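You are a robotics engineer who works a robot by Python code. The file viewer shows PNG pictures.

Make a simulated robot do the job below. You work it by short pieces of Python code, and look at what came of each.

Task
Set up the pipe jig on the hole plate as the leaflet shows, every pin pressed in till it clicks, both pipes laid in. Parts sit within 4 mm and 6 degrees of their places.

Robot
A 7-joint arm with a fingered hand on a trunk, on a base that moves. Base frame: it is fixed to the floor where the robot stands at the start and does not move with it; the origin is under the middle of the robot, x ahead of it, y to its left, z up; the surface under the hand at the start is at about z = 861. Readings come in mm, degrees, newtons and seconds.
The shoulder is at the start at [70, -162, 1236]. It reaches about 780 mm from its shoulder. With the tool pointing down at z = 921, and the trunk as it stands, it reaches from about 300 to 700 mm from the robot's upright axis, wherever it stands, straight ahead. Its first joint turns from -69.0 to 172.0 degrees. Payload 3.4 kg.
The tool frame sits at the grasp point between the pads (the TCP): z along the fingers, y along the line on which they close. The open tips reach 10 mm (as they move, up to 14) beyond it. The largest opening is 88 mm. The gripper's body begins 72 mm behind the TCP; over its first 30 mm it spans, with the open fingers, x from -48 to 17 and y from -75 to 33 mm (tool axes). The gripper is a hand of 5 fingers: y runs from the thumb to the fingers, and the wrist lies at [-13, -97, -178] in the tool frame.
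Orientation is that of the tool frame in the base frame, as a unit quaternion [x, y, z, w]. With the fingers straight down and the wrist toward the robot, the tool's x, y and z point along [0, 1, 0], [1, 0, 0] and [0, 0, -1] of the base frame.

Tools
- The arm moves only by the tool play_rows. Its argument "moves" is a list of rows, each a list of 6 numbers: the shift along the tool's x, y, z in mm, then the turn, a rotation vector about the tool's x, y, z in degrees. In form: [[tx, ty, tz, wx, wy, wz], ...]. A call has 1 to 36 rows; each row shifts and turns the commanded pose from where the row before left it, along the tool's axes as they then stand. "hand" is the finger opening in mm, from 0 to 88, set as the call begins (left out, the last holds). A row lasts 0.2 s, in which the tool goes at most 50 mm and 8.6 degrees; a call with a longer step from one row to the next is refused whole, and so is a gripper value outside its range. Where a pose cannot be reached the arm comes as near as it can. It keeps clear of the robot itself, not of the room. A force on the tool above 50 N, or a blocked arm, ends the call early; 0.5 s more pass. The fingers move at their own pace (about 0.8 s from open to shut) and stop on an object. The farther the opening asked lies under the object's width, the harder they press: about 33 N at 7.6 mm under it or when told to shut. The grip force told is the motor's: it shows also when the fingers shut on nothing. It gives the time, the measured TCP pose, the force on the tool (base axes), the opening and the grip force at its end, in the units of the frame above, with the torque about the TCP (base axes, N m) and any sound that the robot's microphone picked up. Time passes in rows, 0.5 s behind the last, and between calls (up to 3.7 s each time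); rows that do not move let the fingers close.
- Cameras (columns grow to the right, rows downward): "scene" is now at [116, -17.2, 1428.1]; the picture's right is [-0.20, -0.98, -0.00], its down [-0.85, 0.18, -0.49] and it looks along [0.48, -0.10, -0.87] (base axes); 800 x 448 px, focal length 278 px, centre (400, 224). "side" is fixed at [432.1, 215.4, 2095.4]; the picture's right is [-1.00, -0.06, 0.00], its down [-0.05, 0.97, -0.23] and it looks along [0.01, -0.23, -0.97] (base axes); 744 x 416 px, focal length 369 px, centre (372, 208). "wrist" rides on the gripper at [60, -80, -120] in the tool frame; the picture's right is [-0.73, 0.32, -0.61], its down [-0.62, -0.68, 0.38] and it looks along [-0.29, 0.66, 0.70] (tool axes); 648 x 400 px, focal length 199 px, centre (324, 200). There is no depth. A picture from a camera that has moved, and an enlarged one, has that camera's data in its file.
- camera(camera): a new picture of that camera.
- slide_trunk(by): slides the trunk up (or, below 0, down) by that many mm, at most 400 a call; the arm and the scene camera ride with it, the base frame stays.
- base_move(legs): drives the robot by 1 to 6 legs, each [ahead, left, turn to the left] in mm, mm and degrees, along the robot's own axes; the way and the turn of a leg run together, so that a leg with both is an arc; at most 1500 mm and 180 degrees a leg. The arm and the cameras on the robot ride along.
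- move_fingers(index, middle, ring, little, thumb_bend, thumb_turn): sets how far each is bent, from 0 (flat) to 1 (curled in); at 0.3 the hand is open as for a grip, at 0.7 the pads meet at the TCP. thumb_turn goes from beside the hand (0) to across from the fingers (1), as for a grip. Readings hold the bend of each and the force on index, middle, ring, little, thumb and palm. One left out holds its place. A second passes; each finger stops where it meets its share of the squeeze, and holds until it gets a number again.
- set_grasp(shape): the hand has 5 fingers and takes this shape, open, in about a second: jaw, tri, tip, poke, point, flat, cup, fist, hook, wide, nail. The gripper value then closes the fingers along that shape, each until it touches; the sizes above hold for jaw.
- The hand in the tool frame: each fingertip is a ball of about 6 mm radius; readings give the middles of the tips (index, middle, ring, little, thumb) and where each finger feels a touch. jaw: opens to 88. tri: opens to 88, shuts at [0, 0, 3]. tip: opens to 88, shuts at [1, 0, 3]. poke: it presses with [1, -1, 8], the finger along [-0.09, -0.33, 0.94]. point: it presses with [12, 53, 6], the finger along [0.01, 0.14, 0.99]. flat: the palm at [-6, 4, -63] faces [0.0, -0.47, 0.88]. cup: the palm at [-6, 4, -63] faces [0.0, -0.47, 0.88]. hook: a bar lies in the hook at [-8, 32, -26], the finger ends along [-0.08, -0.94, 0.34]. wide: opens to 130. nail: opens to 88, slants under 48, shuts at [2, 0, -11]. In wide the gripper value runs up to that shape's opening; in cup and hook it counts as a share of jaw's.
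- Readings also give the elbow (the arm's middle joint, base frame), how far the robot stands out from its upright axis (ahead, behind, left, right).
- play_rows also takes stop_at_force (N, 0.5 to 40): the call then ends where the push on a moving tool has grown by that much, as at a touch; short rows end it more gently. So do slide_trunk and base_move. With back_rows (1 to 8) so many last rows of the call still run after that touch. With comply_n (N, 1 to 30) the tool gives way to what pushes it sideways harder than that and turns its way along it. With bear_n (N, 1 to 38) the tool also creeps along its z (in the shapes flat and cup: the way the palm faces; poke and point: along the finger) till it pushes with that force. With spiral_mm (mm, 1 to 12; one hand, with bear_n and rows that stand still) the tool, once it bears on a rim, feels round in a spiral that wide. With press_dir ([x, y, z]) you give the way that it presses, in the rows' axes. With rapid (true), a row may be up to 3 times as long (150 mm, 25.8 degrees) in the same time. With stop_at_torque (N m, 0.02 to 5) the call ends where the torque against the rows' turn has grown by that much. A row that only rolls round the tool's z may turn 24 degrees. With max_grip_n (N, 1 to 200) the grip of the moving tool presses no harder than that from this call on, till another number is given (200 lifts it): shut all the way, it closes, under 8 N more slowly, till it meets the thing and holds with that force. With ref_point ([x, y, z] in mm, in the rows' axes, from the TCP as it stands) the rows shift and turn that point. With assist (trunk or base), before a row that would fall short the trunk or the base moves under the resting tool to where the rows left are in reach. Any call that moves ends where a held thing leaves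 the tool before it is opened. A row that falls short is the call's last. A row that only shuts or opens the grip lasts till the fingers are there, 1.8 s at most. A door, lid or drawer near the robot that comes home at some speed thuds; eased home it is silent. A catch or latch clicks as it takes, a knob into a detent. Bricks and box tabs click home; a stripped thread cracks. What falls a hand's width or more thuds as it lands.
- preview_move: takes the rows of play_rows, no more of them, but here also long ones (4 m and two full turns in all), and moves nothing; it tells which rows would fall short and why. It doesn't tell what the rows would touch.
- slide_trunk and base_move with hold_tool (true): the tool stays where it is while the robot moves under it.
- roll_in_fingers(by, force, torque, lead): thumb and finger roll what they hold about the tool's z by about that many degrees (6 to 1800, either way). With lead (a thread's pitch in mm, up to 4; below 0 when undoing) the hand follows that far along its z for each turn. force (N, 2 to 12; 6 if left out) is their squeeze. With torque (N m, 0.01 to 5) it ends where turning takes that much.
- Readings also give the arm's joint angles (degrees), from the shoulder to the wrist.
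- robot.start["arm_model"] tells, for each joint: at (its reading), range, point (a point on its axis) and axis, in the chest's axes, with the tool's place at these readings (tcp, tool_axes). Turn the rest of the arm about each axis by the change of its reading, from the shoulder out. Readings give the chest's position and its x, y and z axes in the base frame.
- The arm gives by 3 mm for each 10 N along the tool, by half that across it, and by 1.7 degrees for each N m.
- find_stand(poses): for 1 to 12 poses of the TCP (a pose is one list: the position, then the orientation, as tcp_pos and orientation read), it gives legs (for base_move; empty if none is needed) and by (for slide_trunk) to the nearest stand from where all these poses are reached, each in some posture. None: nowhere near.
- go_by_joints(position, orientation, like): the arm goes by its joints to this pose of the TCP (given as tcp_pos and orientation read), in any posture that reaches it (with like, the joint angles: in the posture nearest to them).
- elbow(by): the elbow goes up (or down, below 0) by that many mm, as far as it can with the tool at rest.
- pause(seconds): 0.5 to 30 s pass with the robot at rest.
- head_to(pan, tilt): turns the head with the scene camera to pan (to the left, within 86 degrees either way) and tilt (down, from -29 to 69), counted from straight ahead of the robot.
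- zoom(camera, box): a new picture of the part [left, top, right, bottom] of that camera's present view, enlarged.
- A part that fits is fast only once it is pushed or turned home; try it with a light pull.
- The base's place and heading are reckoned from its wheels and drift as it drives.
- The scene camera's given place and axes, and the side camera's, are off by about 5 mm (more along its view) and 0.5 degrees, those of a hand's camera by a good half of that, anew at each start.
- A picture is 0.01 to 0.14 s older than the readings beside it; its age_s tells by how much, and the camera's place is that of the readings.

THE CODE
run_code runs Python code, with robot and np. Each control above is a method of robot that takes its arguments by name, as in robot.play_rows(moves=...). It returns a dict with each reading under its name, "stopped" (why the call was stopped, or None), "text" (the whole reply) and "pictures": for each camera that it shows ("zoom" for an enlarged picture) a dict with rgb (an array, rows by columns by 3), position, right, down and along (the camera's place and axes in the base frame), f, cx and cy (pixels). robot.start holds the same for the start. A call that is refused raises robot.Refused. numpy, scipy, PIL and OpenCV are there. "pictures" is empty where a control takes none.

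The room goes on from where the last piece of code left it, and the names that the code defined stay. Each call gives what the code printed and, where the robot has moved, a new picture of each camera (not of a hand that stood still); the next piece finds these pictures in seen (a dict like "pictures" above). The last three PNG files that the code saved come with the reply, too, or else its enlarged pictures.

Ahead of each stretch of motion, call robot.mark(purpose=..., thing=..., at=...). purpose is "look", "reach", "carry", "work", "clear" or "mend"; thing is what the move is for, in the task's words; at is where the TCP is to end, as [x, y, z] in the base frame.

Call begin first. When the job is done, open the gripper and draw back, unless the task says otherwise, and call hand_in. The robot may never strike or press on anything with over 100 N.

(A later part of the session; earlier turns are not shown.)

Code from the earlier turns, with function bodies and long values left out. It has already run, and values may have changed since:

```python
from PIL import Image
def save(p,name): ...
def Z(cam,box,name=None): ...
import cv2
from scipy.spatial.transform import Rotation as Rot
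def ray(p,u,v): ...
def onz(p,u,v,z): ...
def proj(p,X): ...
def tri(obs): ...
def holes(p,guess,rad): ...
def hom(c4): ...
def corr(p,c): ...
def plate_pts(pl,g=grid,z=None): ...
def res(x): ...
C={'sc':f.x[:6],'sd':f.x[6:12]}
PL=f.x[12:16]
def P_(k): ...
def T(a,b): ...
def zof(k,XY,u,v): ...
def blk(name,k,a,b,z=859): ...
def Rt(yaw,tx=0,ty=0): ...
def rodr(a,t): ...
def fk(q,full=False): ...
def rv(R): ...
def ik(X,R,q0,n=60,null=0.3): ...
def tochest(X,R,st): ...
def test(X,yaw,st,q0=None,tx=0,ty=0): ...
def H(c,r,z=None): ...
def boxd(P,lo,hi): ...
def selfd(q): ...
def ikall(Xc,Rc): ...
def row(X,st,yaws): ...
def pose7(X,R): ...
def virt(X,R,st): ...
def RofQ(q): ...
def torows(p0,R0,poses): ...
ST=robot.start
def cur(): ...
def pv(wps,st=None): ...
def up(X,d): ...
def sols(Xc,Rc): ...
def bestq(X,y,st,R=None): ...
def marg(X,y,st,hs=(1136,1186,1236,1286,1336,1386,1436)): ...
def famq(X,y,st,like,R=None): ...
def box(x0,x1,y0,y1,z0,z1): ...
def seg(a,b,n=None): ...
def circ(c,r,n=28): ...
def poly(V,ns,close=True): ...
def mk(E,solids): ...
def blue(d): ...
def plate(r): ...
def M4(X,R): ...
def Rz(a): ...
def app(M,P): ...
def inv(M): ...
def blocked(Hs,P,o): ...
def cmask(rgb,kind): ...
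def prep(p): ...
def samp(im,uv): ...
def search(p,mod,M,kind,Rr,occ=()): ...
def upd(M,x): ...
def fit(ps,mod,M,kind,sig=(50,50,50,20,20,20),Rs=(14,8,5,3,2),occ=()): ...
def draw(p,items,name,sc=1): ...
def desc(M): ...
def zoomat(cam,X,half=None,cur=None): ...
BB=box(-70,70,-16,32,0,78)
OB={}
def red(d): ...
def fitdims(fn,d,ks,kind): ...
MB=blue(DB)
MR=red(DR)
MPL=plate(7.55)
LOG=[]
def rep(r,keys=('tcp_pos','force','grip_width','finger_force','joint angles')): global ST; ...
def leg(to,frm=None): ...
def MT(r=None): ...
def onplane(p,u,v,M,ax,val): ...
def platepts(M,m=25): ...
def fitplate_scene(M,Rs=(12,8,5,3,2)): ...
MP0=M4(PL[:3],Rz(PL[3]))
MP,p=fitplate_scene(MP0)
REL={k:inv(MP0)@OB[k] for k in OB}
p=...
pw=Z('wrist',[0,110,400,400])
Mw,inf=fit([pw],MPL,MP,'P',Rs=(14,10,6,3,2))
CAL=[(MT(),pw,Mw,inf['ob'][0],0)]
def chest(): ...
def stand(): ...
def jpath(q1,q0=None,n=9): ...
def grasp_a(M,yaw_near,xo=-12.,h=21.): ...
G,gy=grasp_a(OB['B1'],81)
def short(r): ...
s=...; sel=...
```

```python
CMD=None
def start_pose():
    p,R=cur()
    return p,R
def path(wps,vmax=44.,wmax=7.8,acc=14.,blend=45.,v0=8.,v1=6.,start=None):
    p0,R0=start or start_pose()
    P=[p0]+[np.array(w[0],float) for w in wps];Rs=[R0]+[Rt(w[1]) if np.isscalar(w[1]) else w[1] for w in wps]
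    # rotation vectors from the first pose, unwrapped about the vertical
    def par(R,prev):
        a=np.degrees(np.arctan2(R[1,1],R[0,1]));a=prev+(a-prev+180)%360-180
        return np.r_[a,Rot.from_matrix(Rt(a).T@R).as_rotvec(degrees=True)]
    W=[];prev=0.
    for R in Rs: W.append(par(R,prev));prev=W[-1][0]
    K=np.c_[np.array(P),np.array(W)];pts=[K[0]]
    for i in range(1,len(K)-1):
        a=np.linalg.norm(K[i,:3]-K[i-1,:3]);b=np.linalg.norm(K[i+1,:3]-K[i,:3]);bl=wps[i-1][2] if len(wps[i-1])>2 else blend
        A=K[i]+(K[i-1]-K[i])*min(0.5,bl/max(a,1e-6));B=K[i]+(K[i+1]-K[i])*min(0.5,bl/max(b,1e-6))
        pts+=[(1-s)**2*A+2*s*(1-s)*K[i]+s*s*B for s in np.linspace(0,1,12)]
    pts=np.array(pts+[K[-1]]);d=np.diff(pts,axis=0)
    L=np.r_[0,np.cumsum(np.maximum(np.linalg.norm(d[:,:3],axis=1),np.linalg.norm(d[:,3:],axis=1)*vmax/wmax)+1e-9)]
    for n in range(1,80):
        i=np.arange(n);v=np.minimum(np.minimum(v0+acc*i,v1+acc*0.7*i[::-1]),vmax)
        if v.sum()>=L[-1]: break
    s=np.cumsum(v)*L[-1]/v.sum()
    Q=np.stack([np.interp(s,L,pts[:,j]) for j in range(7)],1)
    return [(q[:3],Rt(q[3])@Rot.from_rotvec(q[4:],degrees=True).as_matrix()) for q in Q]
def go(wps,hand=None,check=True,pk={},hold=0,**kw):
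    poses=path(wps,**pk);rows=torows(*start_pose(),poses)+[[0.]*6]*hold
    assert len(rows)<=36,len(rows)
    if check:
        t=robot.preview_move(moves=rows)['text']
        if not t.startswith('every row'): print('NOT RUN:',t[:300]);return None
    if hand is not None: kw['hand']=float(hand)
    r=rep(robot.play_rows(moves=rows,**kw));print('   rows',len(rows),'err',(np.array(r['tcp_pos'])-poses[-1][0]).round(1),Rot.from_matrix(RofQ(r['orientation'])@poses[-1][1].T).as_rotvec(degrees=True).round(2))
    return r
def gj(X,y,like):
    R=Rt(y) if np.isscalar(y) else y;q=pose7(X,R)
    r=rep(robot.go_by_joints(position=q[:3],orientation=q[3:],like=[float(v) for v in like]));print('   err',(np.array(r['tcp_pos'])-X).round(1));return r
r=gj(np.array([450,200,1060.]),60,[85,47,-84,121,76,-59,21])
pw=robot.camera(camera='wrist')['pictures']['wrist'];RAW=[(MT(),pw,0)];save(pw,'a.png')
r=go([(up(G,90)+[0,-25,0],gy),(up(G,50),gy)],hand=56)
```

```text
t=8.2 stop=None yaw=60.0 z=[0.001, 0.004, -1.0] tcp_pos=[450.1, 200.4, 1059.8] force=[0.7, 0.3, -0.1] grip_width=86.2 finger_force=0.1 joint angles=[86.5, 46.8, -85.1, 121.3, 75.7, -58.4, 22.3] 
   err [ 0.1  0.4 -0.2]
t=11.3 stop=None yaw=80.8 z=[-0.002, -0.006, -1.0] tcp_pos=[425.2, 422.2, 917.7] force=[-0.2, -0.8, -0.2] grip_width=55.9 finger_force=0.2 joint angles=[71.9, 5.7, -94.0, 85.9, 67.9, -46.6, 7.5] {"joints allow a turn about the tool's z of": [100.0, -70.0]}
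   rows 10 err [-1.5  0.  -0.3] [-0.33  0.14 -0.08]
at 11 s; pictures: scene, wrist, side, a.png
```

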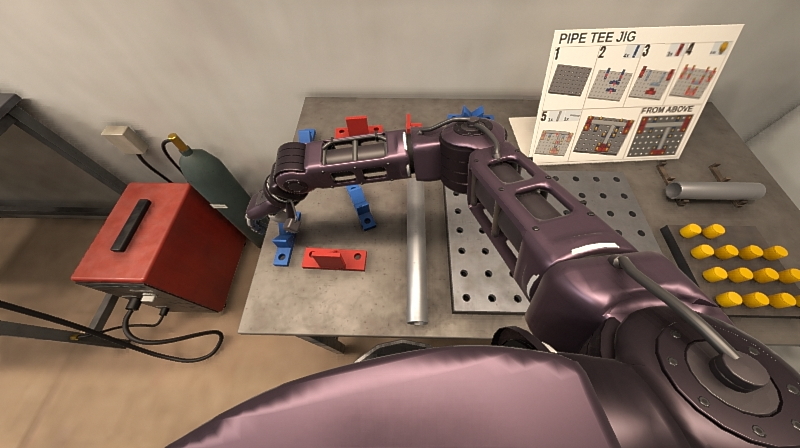

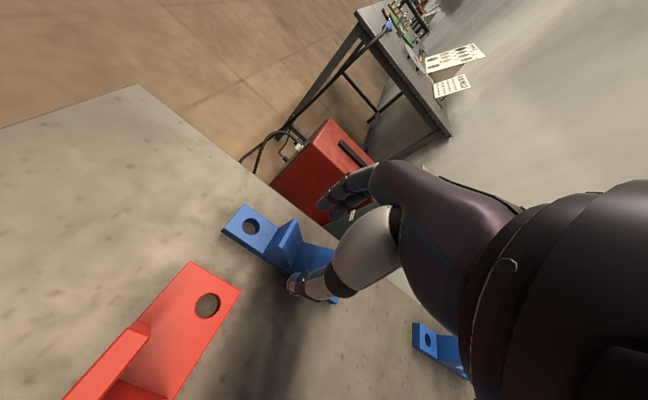

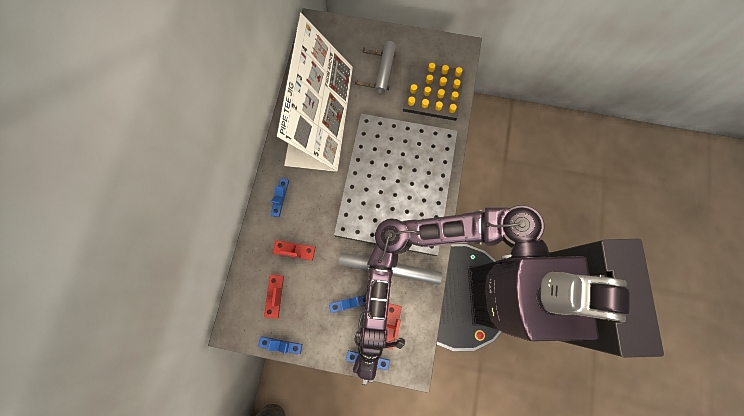

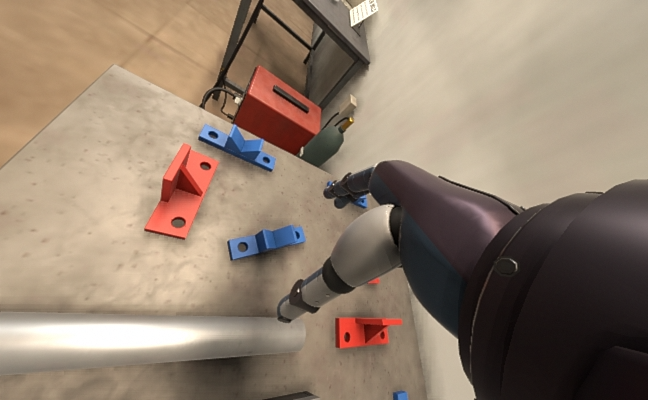

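```python
pw=Z('wrist',[60,180,400,400]);pw2=Z('wrist',[215,175,395,320])
for k,mod in (('B1',MB),('R1',MR)):
    M=MP@REL[k];M2,inf=fit([pw],mod,M,k[0],Rs=(16,12,8,5,3,2),sig=(20,20,20,1,1,3));print(k,desc(M),desc(M2),inf['n'],inf['inl'],inf['med']);OB[k+'w']=M2
CAL.append((MT(),pw,OB['R1w'],inf['ob'][0],'R1'))
draw(pw,[(MB,OB['B1w'],(255,255,0)),(MR,OB['R1w'],(0,255,0))],'a.png')
def tipsdraw(p,name):
    im=p['rgb'].copy()
    for t in ST['fingertips']:
        X=app(MT(),t);u,v=proj(p,X)[0];r=6*p['f']/((X-p['position'])@p['along']);cv2.circle(im,(int(u),int(v)),int(r),(0,255,0),1)
    Image.fromarray(im).save(name)
tipsdraw(pw2,'b.png');print(ST['fingertips'])
print(app(inv(MT()),pw['position']))
ps=corr(zoomat('scene',app(MT(),box(-60,60,-60,60,-60,60))),C['sc']);tipsdraw(ps,'c.png')
```

```text
B1 [438.6  420.29 846.98  -9.09   0.03   0.01] [435.03 423.23 847.72  -9.33   0.02  -0.08] 178 168 0.25
R1 [378.2  311.75 846.97  79.92  -0.01   0.03] [374.35 314.88 849.28  79.87   0.46   0.26] 179 155 0.32
[[7.1, 33.7, 2.8], [-7.1, 33.7, 3.1], [-20.4, -6.4, -46.3], [-30.4, -7.1, -52.1], [0.0, -33.9, 2.5]]
[  60.27  -79.02 -119.03]
at 11 s; pictures: a.png, b.png, c.png
```

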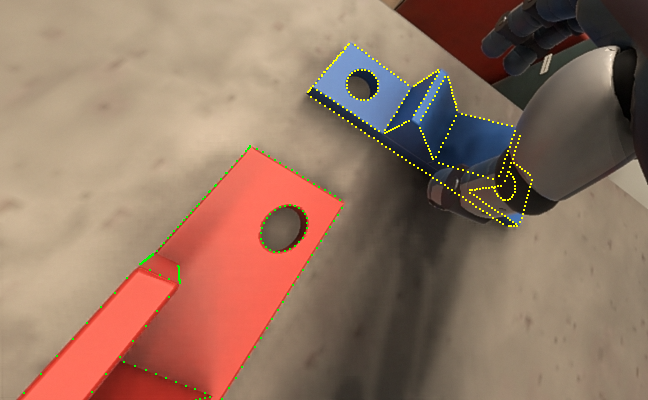

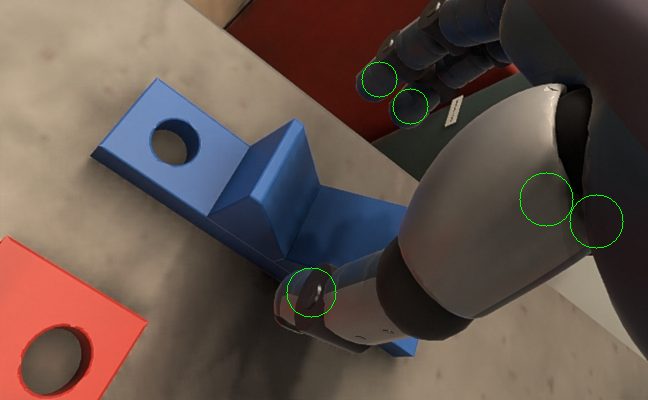

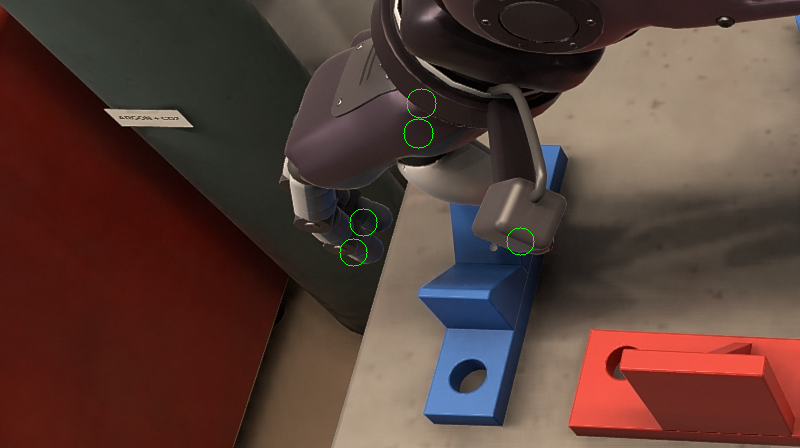

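```python
MP=M4([538.8,13.0,883.0],Rz(-8.3))
M=M4([435.0,423.2,848.7],Rz(-9.3));G,gy=grasp_a(M,81);print(G,gy)
robot.mark(purpose='reach',thing='blue V block',at=G.tolist())
r=go([(G,gy)],pk=dict(vmax=20,acc=7,v0=6,v1=3))
def close(w,n=4,**kw):
    return rep(robot.play_rows(moves=[[0.]*6]*n,hand=float(w),**kw),('tcp_pos','force','grip_width','finger_force','finger forces','fingertips'))
if abs(r['force'][2])<6: r=close(18,3)
```

```text
[423.16 425.14 869.7 ] 80.7
t=12.8 stop=None yaw=80.9 z=[0.006, 0.004, -1.0] tcp_pos=[424.5, 424.0, 869.3] force=[0.3, -0.8, 0.6] grip_width=55.9 finger_force=0.1 joint angles=[66.8, 4.0, -96.8, 79.8, 65.1, -41.1, 4.6] {"joints allow a turn about the tool's z of": [90.0, -60.0]}
   rows 6 err [ 1.3 -1.1 -0.4] [ 0.2  -0.36  0.24]
t=14.7 stop=None yaw=80.9 z=[0.004, 0.006, -1.0] tcp_pos=[424.1, 424.8, 870.0] force=[-0.9, 0.0, -0.1] grip_width=21.7 finger_force=13.0 finger forces=[7.3, 7.4, 0.1, 0.0, 14.4, 0.1] fingertips=[[6.9, 18.1, 3.1], [-7.2, 17.7, 3.0], [-21.4, -6.3, -53.0], [-29.9, -5.3, -58.0], [0.0, -19.2, 2.1]] {'mean force': [-0.37, 0.2, -0.09], 'touch': [[6.4, 14.0, 2.6], [-6.9, 14.7, 2.6], None, None, [-0.5, -14.9, 2.4]], "joints allow a turn about the tool's z of": [90.0, -60.0]}
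at 15 s; pictures: scene, wrist, side
```

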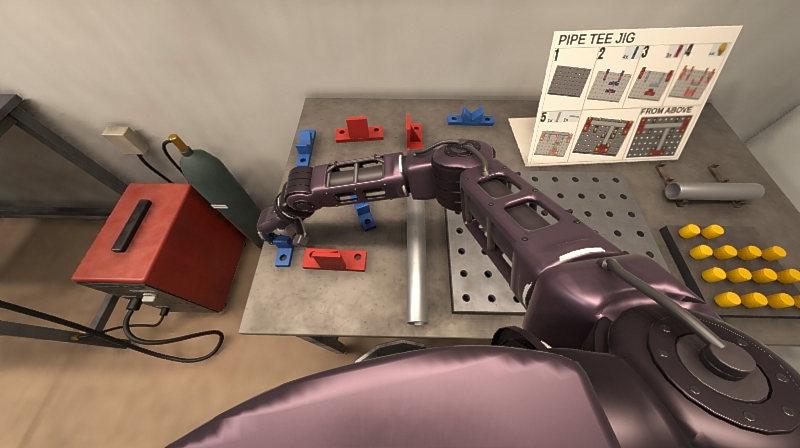

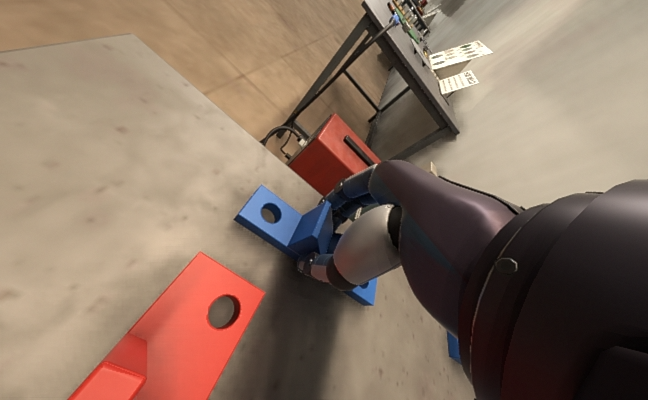

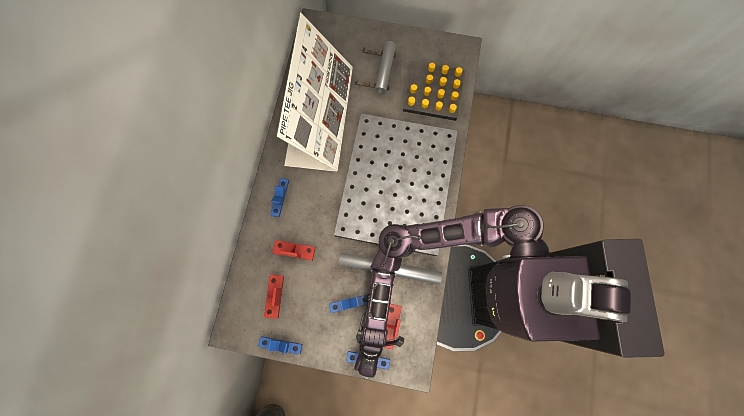

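```python
c=M4([450,200,1060.],Rt(60))
c=c@inv(MT(LOG[2]))@M4([426.75,422.18,917.98],Rt(80.907))
c=c@inv(MT(LOG[3]))@M4(G,Rt(gy));CMD=c
print('cmd',CMD[:3,3],'read',ST['tcp_pos'])
def start_pose(): return CMD[:3,3].copy(),CMD[:3,:3].copy()
def pv(wps,**pk):
    return robot.preview_move(moves=torows(*start_pose(),path(wps,**pk)))
def go(wps,hand=None,check=True,pk={},hold=0,pre=0,keys=('tcp_pos','force','grip_width','finger_force','joint angles'),**kw):
    global CMD
    poses=path(wps,**pk);rows=[[0.]*6]*pre+torows(*start_pose(),poses)+[[0.]*6]*hold
    assert len(rows)<=36,len(rows)
    if check:
        t=robot.preview_move(moves=rows)['text']
        if not t.startswith('every row'): print('NOT RUN:',t[:300]);raise SystemExit
    if hand is not None: kw['hand']=float(hand)
    r=rep(robot.play_rows(moves=rows,**kw),keys)
    CMD=M4(*poses[-1]) if r['stopped'] is None else MT()
    print('   rows',len(rows),'err',(np.array(r['tcp_pos'])-poses[-1][0]).round(1),Rot.from_matrix(RofQ(r['orientation'])@poses[-1][1].T).as_rotvec(degrees=True).round(2))
    return r
_rep=rep
def rep(r,keys=('tcp_pos','force','grip_width','finger_force','joint angles')):
    global ST
    ST=r;LOG.append({k:v for k,v in r.items() if k!='pictures'})
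    R=RofQ(r['orientation']);yaw=np.degrees(np.arctan2(R[1,1],R[0,1]))
    ex={k:v for k,v in r.items() if k not in robot.start and not k.startswith('joints allow') and (k!='touch' or 'fingertips' in keys)}
    print(f"t={r['time']} stop={r['stopped']} yaw={yaw:.1f}",*[f'{k}={r[k]}' for k in keys if k in r],ex if ex else '')
    return r
def gj(X,y,like):
    global CMD
    R=Rt(y) if np.isscalar(y) else y;q=pose7(X,R)
    r=rep(robot.go_by_joints(position=q[:3],orientation=q[3:],like=[float(v) for v in like]));CMD=M4(X,R) if r['stopped'] is None else MT();print('   err',(np.array(r['tcp_pos'])-X).round(1));return r
def trunk(by):
    global CMD
    r=rep(robot.slide_trunk(by=float(by)),('tcp_pos','force','grip_width','finger_force','chest position'));CMD=M4(CMD[:3,3]+[0,0,by],CMD[:3,:3]);return r
def Hp(c,r,z=0): return app(MP,[-50*r,-50*c,z])
def target(c,r,a): return MP@M4([-50*r,-50*c,0],Rz(a))
r=close(0,1)
robot.mark(purpose='carry',thing='blue V block',at=Hp(5,5,21).tolist())
r=trunk(90)
pw=Z('wrist',[215,170,405,320])
Mi=inv(M4(G,Rt(gy)))@M
Mh,inf=fit([pw],MB,MT()@Mi,'B',Rs=(16,12,8,5,3,2),sig=(10,10,10,5,5,5));print(desc(Mh),inf['n'],inf['inl'],inf['med']);draw(pw,[(MB,Mh,(255,255,0))],'a.png')
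print(app(inv(MT()),pw['position']),app(inv(CMD),pw['position']))
T55=Hp(5,5,21)+Rt(-8)[:,0]*12
print(short(pv([(up(start_pose()[0],45)+[0,-60,0],75),([400,50,1000],35),(up(T55,70),-8.3),(T55,-8.3)])))
```

```text
cmd [424.45 424.25 869.35] read [424.1, 424.8, 870.0]
t=15.4 stop=None yaw=80.9 tcp_pos=[425.7, 423.8, 870.2] force=[0.3, 0.7, 0.1] grip_width=20.0 finger_force=32.9 finger forces=[15.7, 17.8, 0.0, 0.0, 32.8, 0.0] fingertips=[[4.5, 17.9, 2.7], [-6.2, 16.9, 3.0], [-20.7, -3.4, -55.2], [-30.9, -4.5, -58.6], [1.3, -17.4, 2.0]] {'mean force': [-0.49, 0.67, 0.22], 'touch': [[4.7, 15.1, 2.7], [-5.9, 15.1, 2.7], None, None, [0.5, -14.6, 3.1]]}
t=17.1 stop=None yaw=80.8 tcp_pos=[425.4, 423.4, 959.3] force=[-0.3, -0.2, -6.2] grip_width=19.0 finger_force=33.3 chest position=[3.1, 204.3, 1323.0] 
[432.7  422.08 937.05 -10.2    7.16  -0.58] 207 188 0.3
[  59.89  -77.79 -120.12] [  58.85  -78.74 -119.88]
every row is in reach
at 17 s; pictures: scene, wrist, side, a.png
```

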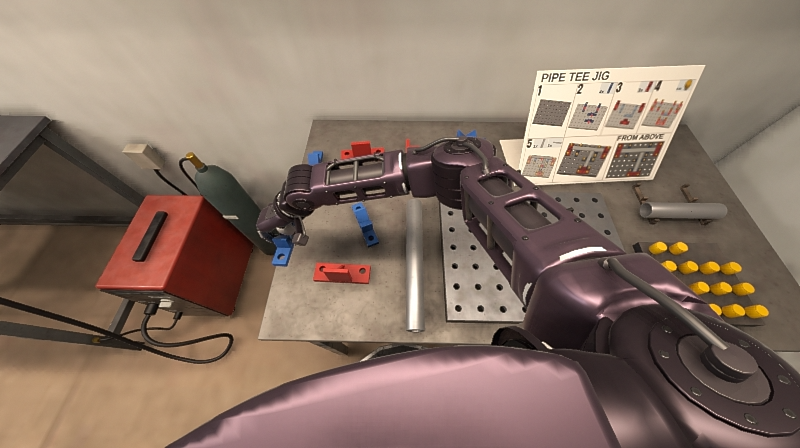

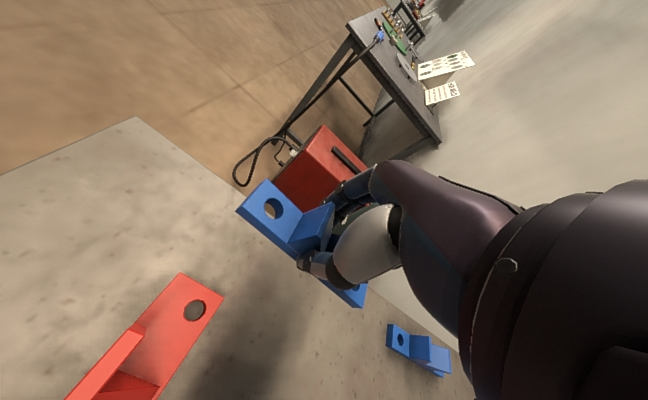

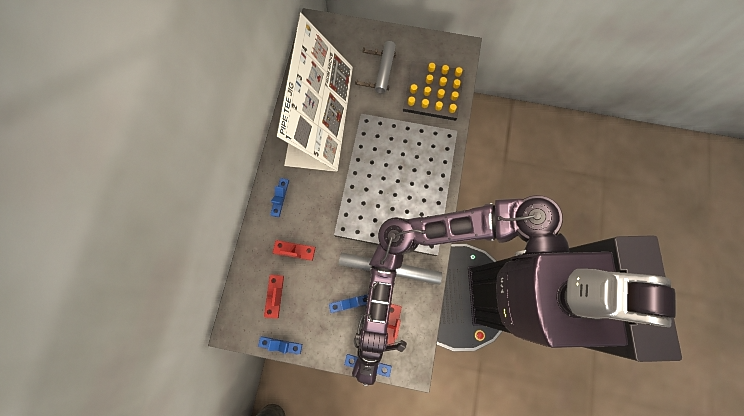

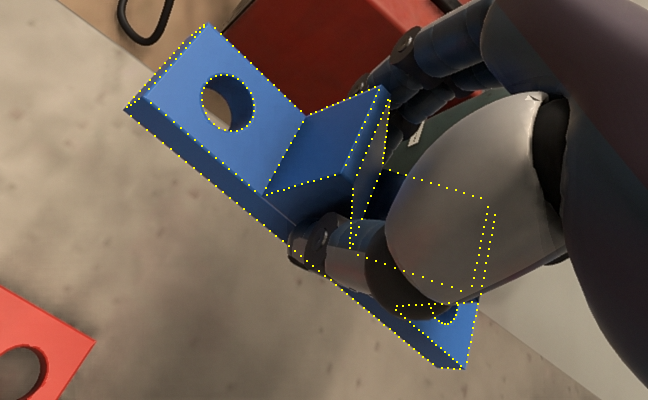

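```python
def lift(M,d): return M4(M[:3,3]+[0,0,d],M[:3,:3])
def wp(M,*b): return (M[:3,3],M[:3,:3],*b)
IH=inv(CMD)@Mh;print('in hand',desc(IH))
TG=target(5,5,-90);E=TG@inv(IH);print(E[:3,3],E[:3,1])
r=go([([424,390,1003],78),([400,50,1003],35),wp(lift(E,75)),wp(lift(E,25))],pk=dict(vmax=40,acc=10))
def measure(mod,kind,box_,name='a.png',Rs=(16,12,8,5,3,2),sig=(10,10,10,5,5,5)):
    global IH,MPw,Mh
    Mh=CMD@IH;p0=robot.camera(camera='wrist')['pictures']['wrist']
    pa=zoomat('wrist',app(Mh,box_),cur=p0);pb=Z('wrist',[30,140,450,400])
    Mh,inf=fit([pa],mod,Mh,kind,Rs=Rs,sig=sig);print('part',desc(Mh),inf['n'],inf['inl'],inf['med'])
    MPw,inf=fit([pb],MPL,MP,'P',Rs=(14,10,6,3,2),sig=(10,10,10,1,1,1),occ=[(mod,Mh)]+PLACED);print('plate',desc(MPw),inf['n'],inf['inl'],inf['med'])
    CAL.append((CMD.copy(),pb,MPw,inf['ob'][0],STAND))
    draw(pa,[(mod,Mh,(255,255,0)),(MPL,MPw,(0,255,0))],name);draw(pb,[(mod,Mh,(255,255,0)),(MPL,MPw,(0,255,0))],'b.png')
    IH=inv(CMD)@Mh
    return inv(MPw)@Mh
PLACED=[];STAND=1
BBb=box(-68,68,-15,15,0,44)
D=measure(MB,'B',BBb);print('rel to place',desc(inv(M4([-250,-250,0],Rz(-90)))@D),'in hand',desc(IH))
```

```text
in hand [  -8.46   -0.88   22.31 -178.98   -7.22  179.29]
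[ 257.41 -187.26  904.08] [ 0.99 -0.13  0.01]
t=22.1 stop=None yaw=-7.4 tcp_pos=[256.1, -187.2, 930.3] force=[0.2, 0.7, -5.1] grip_width=9.2 finger_force=32.9 joint angles=[51.2, 100.2, -121.8, 125.7, -26.3, -42.2, 113.6] 
   rows 22 err [-1.3  0.1  1.2] [-0.13 -0.12 -0.14]
part [ 261.45 -191.85  899.99  -93.76   14.2    -2.19] 223 183 0.5
plate [539.44  13.31 884.06  -8.38  -0.05   0.22] 391 352 0.2
rel to place [-6.56  4.9  17.06  4.61 13.99 -2.26] in hand [ -0.34   4.29  29.41 176.48 -21.45 177.67]
at 22 s; pictures: scene, wrist, side, a.png, b.png
```

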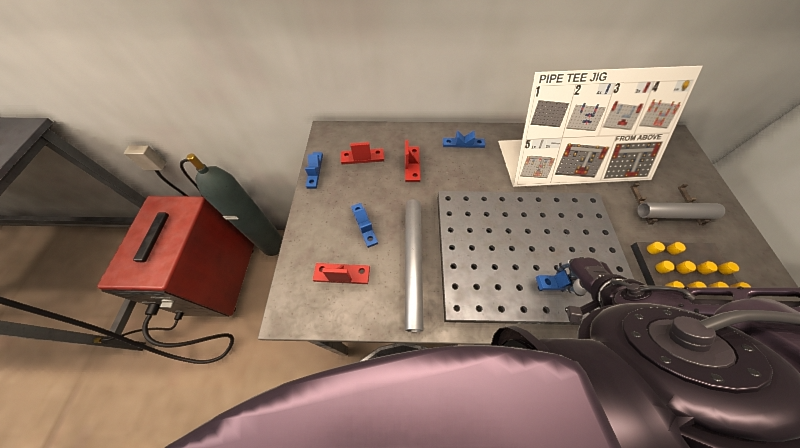

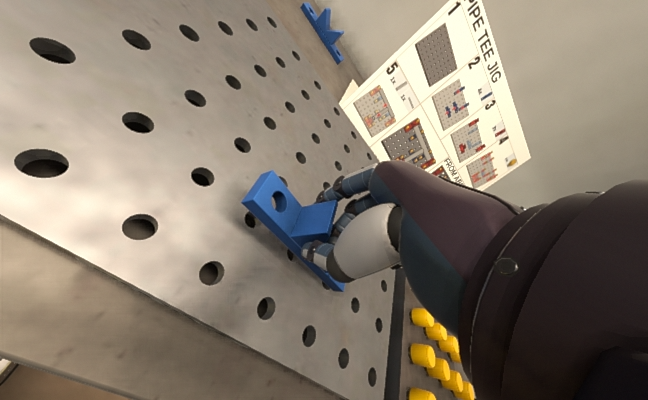

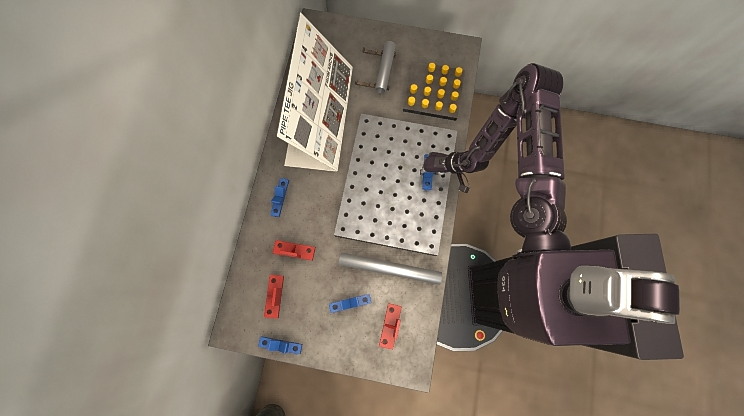

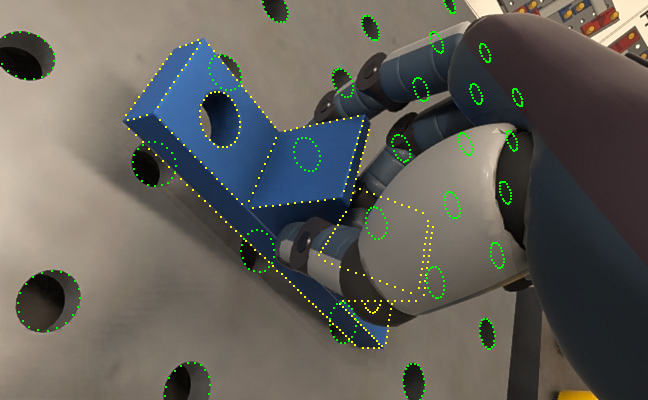

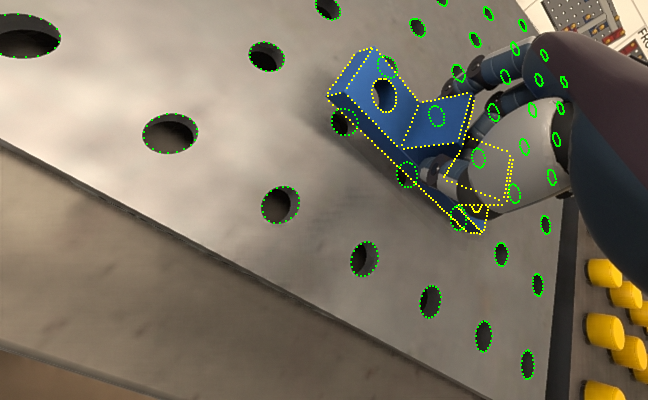

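```python
print(ST['fingertips'],ST.get('touch'),ST['finger forces'])
D=measure(MB,'B',BBb,Rs=(8,5,3,2));print('rel',desc(inv(M4([-250,-250,0],Rz(-90)))@D))
def goal(c,r,a,dz=0): return MPw@M4([-50*r,-50*c,dz],Rz(a))@inv(IH)
E=goal(5,5,-90,0.3);print(desc(inv(CMD)@E))
r=go([wp(E)],pk=dict(vmax=8,wmax=4,acc=3,v0=3,v1=2),keys=('tcp_pos','force','torque','grip_width','finger forces','fingertips'))
D=measure(MB,'B',BBb);print('rel',desc(inv(M4([-250,-250,0],Rz(-90)))@D),'in hand',desc(IH))
```

```text
[[11.8, 25.1, 5.0], [-8.0, -5.9, -6.1], [-20.7, -3.4, -55.2], [-31.0, -5.0, -59.4], [2.6, -10.2, 0.8]] [[10.3, 21.6, 5.1], [-5.2, -6.0, -0.3], None, None, [2.2, -6.8, 2.2]] [25.5, 8.0, 0.0, 0.1, 24.0, 0.0]
part [ 261.41 -191.76  899.95  -93.7    14.38   -2.44] 223 177 0.44
plate [539.44  13.31 884.06  -8.38  -0.04   0.22] 391 350 0.2
rel [-6.64  4.86 17.01  4.67 14.16 -2.5 ]
[  3.26  -5.87  18.55   5.52 -14.03  -2.84]
t=24.7 stop=None yaw=-11.8 tcp_pos=[252.8, -185.3, 909.6] force=[0.0, -0.3, -4.9] torque=[-0.08, 0.01, 0.03] grip_width=9.5 finger forces=[25.9, 6.3, 0.0, 0.0, 23.8, 0.0] fingertips=[[10.6, 26.2, 4.1], [-8.3, -4.0, -4.5], [-20.7, -3.4, -55.2], [-31.0, -5.0, -59.4], [2.9, -9.5, 0.8]] {'touch': [[10.9, 23.0, 5.4], [-4.0, -3.9, 0.9], None, None, [3.9, -6.1, 1.1]]}
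   rows 7 err [ 0.9  0.4 -0.6] [ 0.09  0.29 -0.06]
part [ 256.95 -198.86  883.01  -99.79    0.52   -0.04] 210 197 0.44
plate [538.09  11.15 884.62  -8.32  -0.17   0.24] 322 302 0.15
rel [-1.54  2.19  0.15 -1.48  0.27 -0.21] in hand [ -1.08   5.76  30.09 177.94 -21.85 176.78]
at 25 s; pictures: scene, wrist, side, a.png, b.png
```

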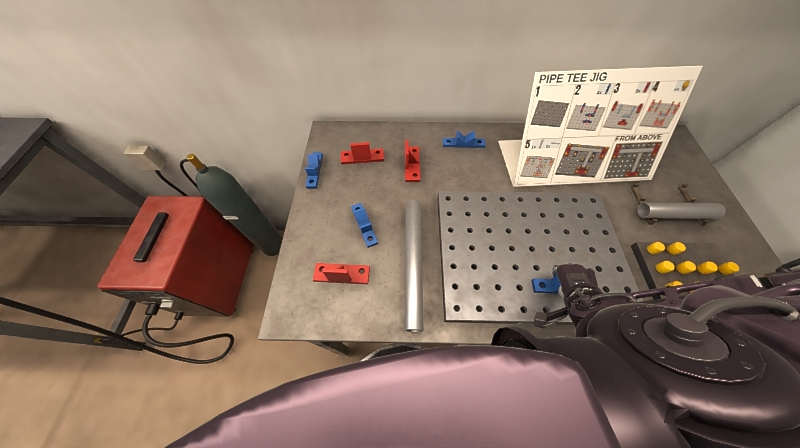

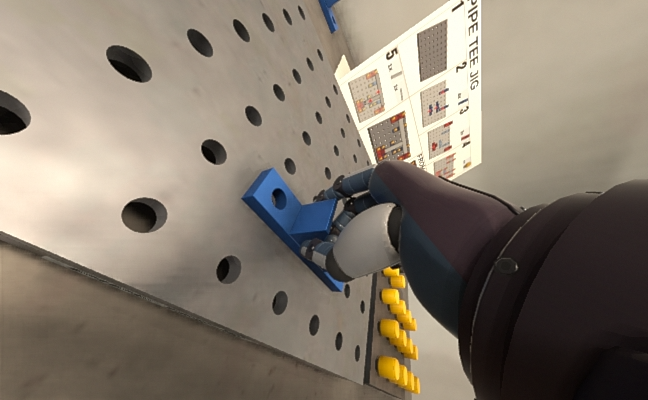

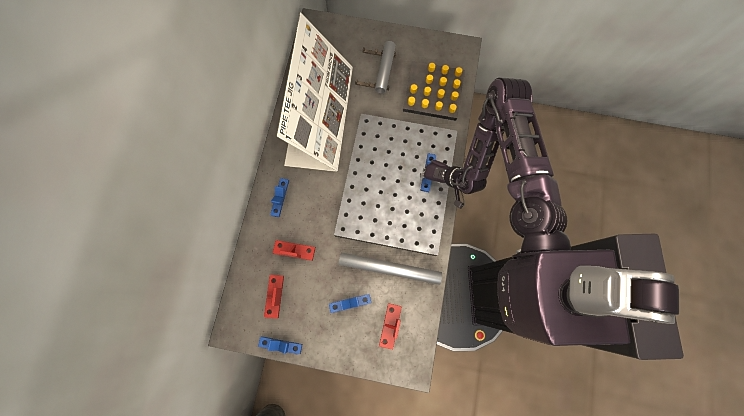

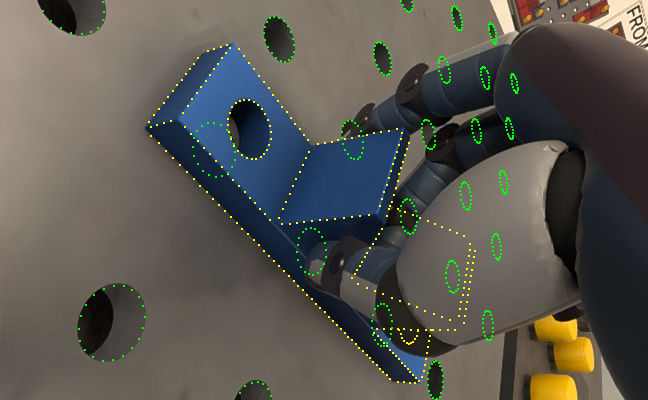

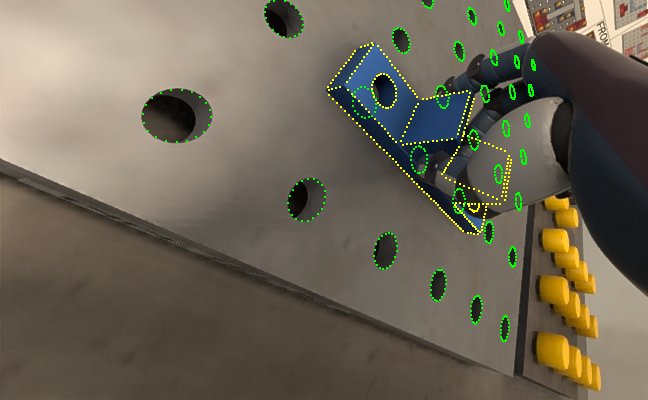

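```python
def tgt(c,r,a,dz=0): return M4([-50*r,-50*c,dz],Rz(a))
def slide_fix(c,r,a,dz=0.,gain=1.):
    # planar correction only
    e=desc(inv(tgt(c,r,a))@inv(MPw)@Mh);T0=MPw@tgt(c,r,a)
    now=T0@M4([e[0]*gain,e[1]*gain,0],Rz(e[3]*gain));return lift(T0@inv(now)@CMD,dz)
FK=('tcp_pos','force','torque','grip_width','finger forces')
E=slide_fix(5,5,-90)
r=go([wp(E),wp(lift(E,-1.5))],pk=dict(vmax=2,wmax=1,acc=1,v0=1.5,v1=1),keys=FK)
D=measure(MB,'B',BBb,Rs=(10,6,3,2));print('rel',desc(inv(tgt(5,5,-90))@D))
def check(cam,mod,kind,c,r,a,name='c.png',M0=None,Rs=(8,5,3,2)):
    t={'scene':'sc','side':'sd'}[cam];Mp=MP0 if cam=='side' else MPS
    Mb=Mp@(tgt(c,r,a) if M0 is None else M0);p=corr(zoomat(cam,app(Mb,box(-110,110,-70,70,0,50))),C[t])
    Mp2,i1=fit([p],MPL,Mp,'P',sig=(8,8,.5,.1,.1,1),Rs=(12,8,5,3,2),occ=[(mod,Mb)]);Mb=Mp2@inv(Mp)@Mb
    Mb,i2=fit([p],mod,Mb,kind,sig=(5,5,.05,.02,.02,5),Rs=Rs)
    e=desc(inv(tgt(c,r,a))@inv(Mp2)@Mb);print(cam,'rel',e[[0,1,3]],i1['inl'],i1['med'],i2['n'],i2['inl'],i2['med'])
    if name: draw(p,[(mod,Mb,(255,255,0))],name)
    return e
MPS=M4([543.23,10.06,881.0],Rz(-8.22))
check('side',MB,'B',5,5,-90)
```

```text
t=25.5 stop=None yaw=-10.3 tcp_pos=[249.4, -186.2, 910.1] force=[1.4, 0.4, -2.7] torque=[-0.08, 0.06, 0.0] grip_width=9.5 finger forces=[26.0, 7.2, 0.1, 0.1, 23.9, 0.0] 
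   rows 3 err [0.2 0.8 1.4] [-0.11  0.11 -0.  ]
part [ 255.39 -197.63  882.99  -98.44    0.28    0.14] 204 192 0.46
plate [538.82  13.09 884.91  -8.24  -0.09   0.3 ] 326 297 0.16
rel [-0.84 -0.33 -0.24 -0.2  -0.02  0.05]
side rel [-0.87 -0.49 -0.24] 679 0.33 209 180 0.19
at 26 s; pictures: scene, wrist, side, a.png, b.png, c.png
```

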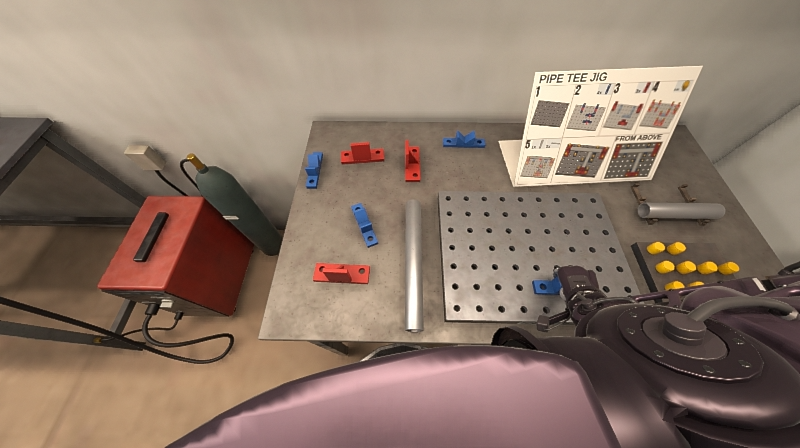

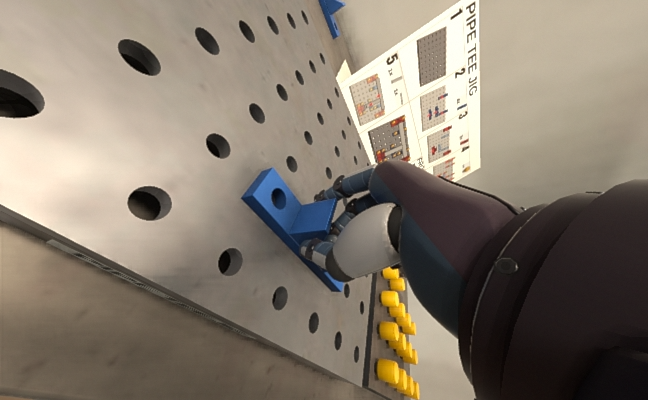

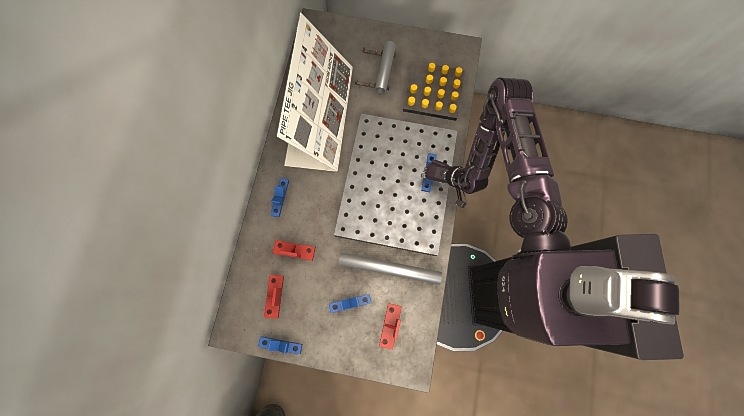

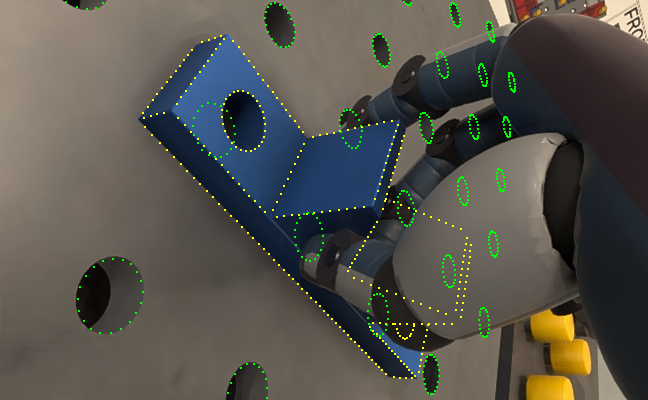

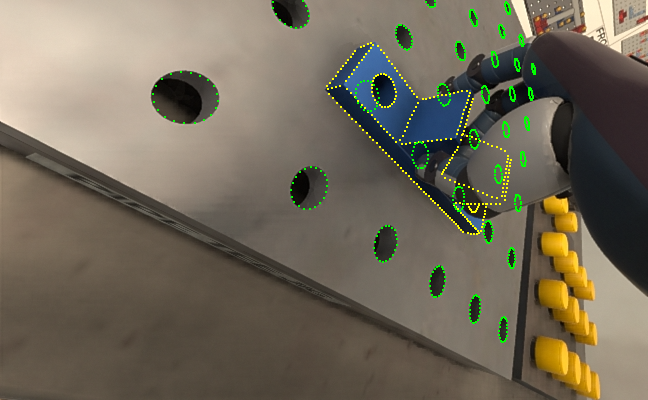

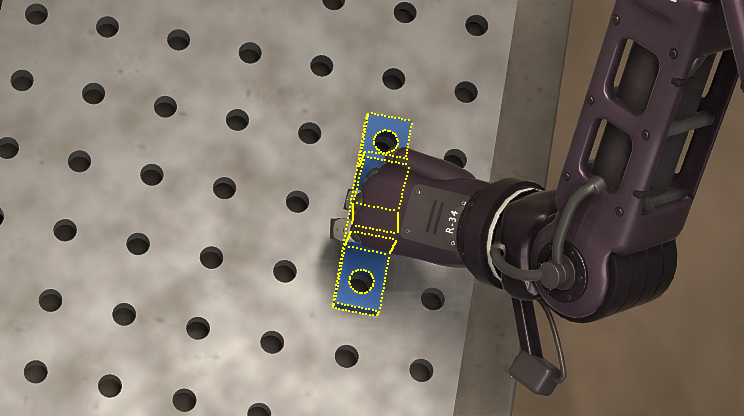

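```python
E=slide_fix(5,5,-90,dz=-0.7)
r=go([wp(E)],pk=dict(vmax=2,wmax=1,acc=1,v0=1.5,v1=1),keys=FK)
robot.mark(purpose='clear',thing='blue V block',at=up(CMD[:3,3],50).tolist())
r=close(62,1)
check('side',MB,'B',5,5,-90,Rs=(14,8,5,3,2))
```

```text
t=26.1 stop=None yaw=-10.3 tcp_pos=[249.5, -186.4, 909.9] force=[1.1, 2.1, -0.1] torque=[-0.1, 0.08, 0.05] grip_width=9.5 finger forces=[25.5, 7.9, 0.1, 0.0, 24.7, 0.0] 
   rows 2 err [0.2 1.5 1.9] [-0.11  0.11 -0.21]
t=28.6 stop=None yaw=-10.5 tcp_pos=[248.7, -187.7, 909.8] force=[0.1, -0.8, 0.3] grip_width=61.8 finger_force=0.2 finger forces=[0.0, 0.0, 0.0, 0.0, 0.0, 0.0] fingertips=[[7.0, 37.2, 3.0], [-7.9, 36.8, 3.3], [-20.4, -6.0, -46.6], [-29.9, -6.9, -52.8], [0.1, -37.5, 2.0]] {'mean force': [0.07, -0.17, -0.37]}
side rel [-0.15 -0.44 -1.36] 679 0.32 206 168 0.19
at 29 s; pictures: scene, wrist, side, c.png
```

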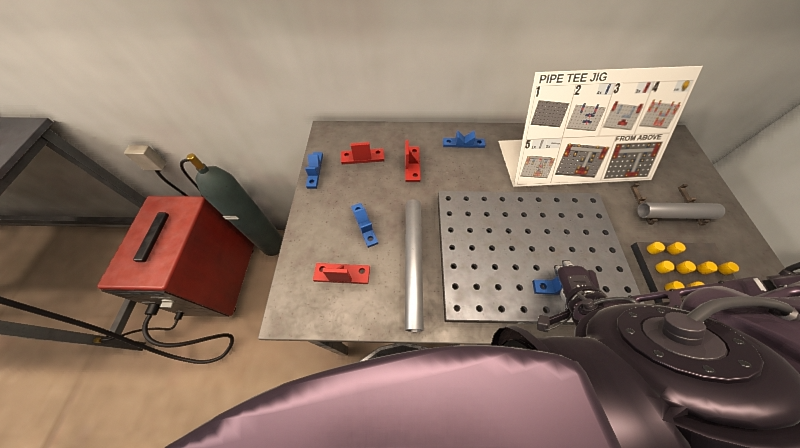

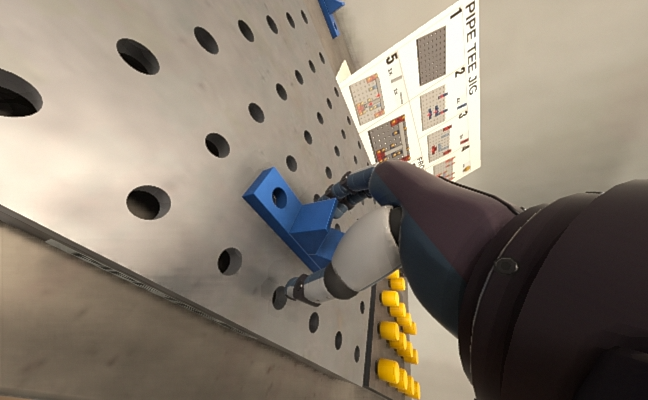

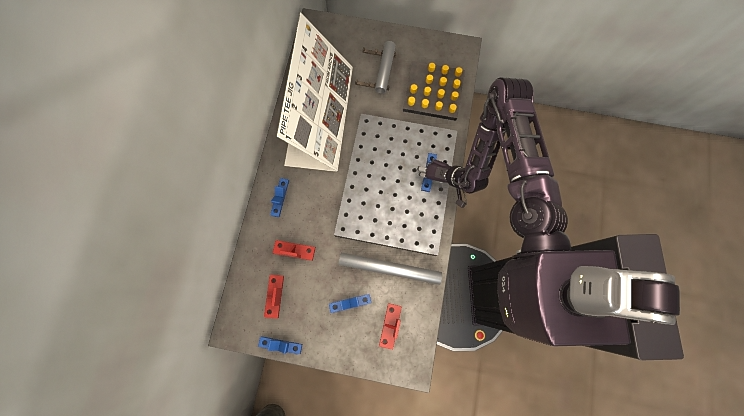

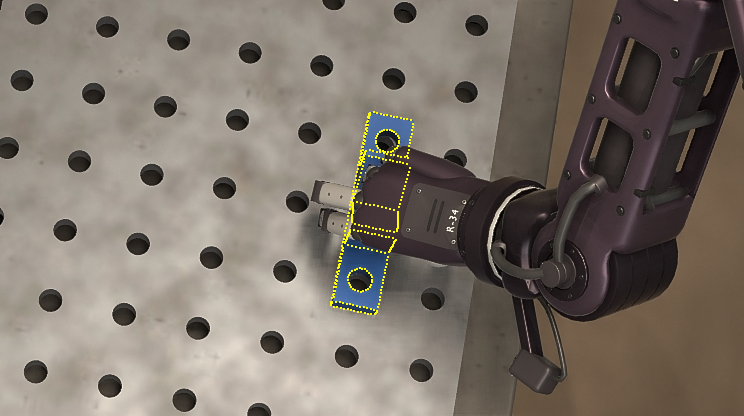

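```python
PLACED=[(MB,MP@tgt(5,5,-90))]
MP=M4([538.8,12.8,883.5],Rz(-8.3))
def grasp_b(M,yaw_near,h=33.):
    a=desc(M)[3];a=yaw_near+((a-yaw_near+90)%180-90);return M[:3,3]+[0,0,h],a
M=MP@REL['B2'];G,gy=grasp_b(M,16);print(G,gy,famq(G,gy,stand(),None),famq(Hp(2,1,33),-8,stand(),None),sep='\n')
robot.mark(purpose='reach',thing='blue V block',at=G.tolist())
r=go([wp(lift(CMD,85)),(up(G,105)+[-20,-60,0],gy),(up(G,40),gy)],hand=80)
def look_part(k,mod,M,name='a.png',bb=None):
    p=zoomat('wrist',app(M,BBb if k[0]=='B' else BBr));M2,inf=fit([p],mod,M,k[0],Rs=(16,12,8,5,3,2),sig=(10,10,6,.5,.5,3))
    print(k,desc(M),desc(M2),inf['n'],inf['inl'],inf['med']);draw(p,[(mod,M2,(255,255,0))],name);return M2
BBr=box(-68,68,-15,30,0,78)
M2=look_part('B2',MB,M)
```

```text
[501.   252.21 882.3 ]
16.28649459039859
  29 [  69.96   17.18 -117.92   87.02   23.51  -51.88   96.59] |   10 [ 16.12  -0.06 -28.84  87.02  -3.54 -65.83  18.86] |   --
  37 [  61.84   68.33 -104.48  104.69   18.31  -43.55   90.34] |   25 [  5.33  54.61 -25.63 104.69  23.86 -56.34  48.99] |   11 [  84.72  -10.62  135.63  104.69  -23.61  -58.63 -120.37]
NOT RUN: would fall short: row 5, 6, 7 (row 5: joint 4 at its end (1 is at the shoulder); short by 21.0 mm and 2.0 degrees; another posture of the arm reaches the last pose; with assist the robot looks for a place from which the rows are in reach)
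fingertips at the last pose, as now bent (base frame): [[534.
Traceback (most recent call last):
  File "code36", line 8, in <module>
    r=go([wp(lift(CMD,85)),(up(G,105)+[-20,-60,0],gy),(up(G,40),gy)],hand=80)
  File "code31", line 15, in go
    if not t.startswith('every row'): print('NOT RUN:',t[:300]);raise SystemExit
                                                                ^^^^^^^^^^^^^^^^
SystemExit
at 29 s; pictures: scene, wrist, side
```

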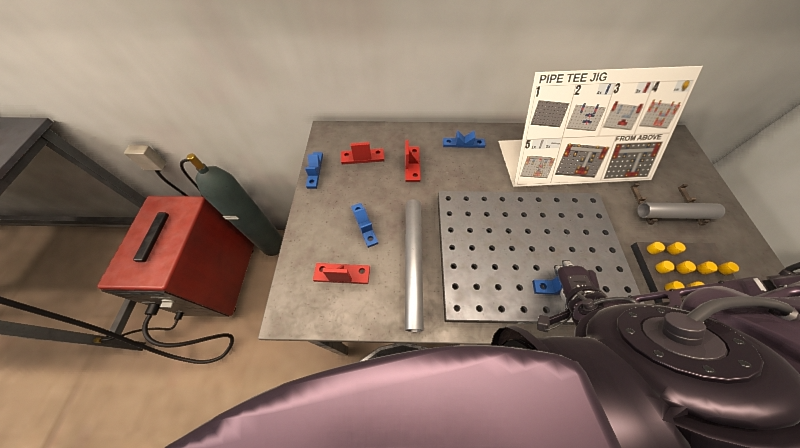

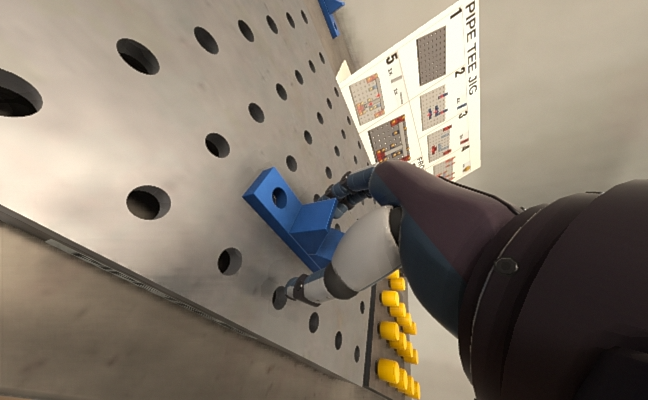

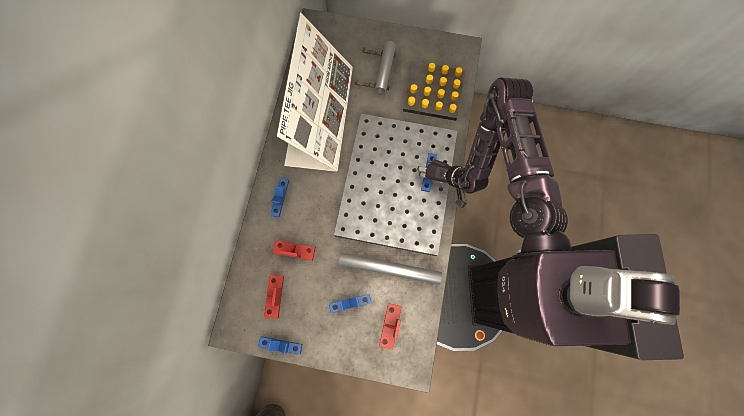

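```python
def look_part(k,mod,M,name='a.png',bb=None):
    p=zoomat('wrist',app(M,BBb if k[0]=='B' else BBr));M2,inf=fit([p],mod,M,k[0],Rs=(16,12,8,5,3,2),sig=(10,10,6,.5,.5,3))
    print(k,desc(M),desc(M2),inf['n'],inf['inl'],inf['med']);draw(p,[(mod,M2,(255,255,0))],name);return M2
BBr=box(-68,68,-15,30,0,78)
r=go([wp(lift(CMD,60),30),([420,-110,968],0,90),(up(G,80)+[0,-40,0],gy),(up(G,35),gy)],hand=80)
M2=look_part('B2',MB,M)
check('side',MB,'B',5,5,-90,Rs=(5,3,2))
```

```text
t=33.0 stop=None yaw=16.3 tcp_pos=[499.7, 252.3, 918.3] force=[-0.2, -0.1, -0.2] grip_width=80.2 finger_force=0.0 joint angles=[60.1, 23.3, -96.0, 93.7, 23.1, -62.4, 78.1] 
   rows 18 err [-1.3  0.1  1. ] [ 0.3   0.21 -0.03]
B2 [501.   252.21 849.3   16.29   0.     0.  ] [499.56 251.34 849.7   16.14  -0.04   0.05] 305 283 0.17
side rel [-0.23 -0.5  -1.42] 565 0.32 273 230 0.19
at 33 s; pictures: scene, wrist, side, a.png, c.png
```

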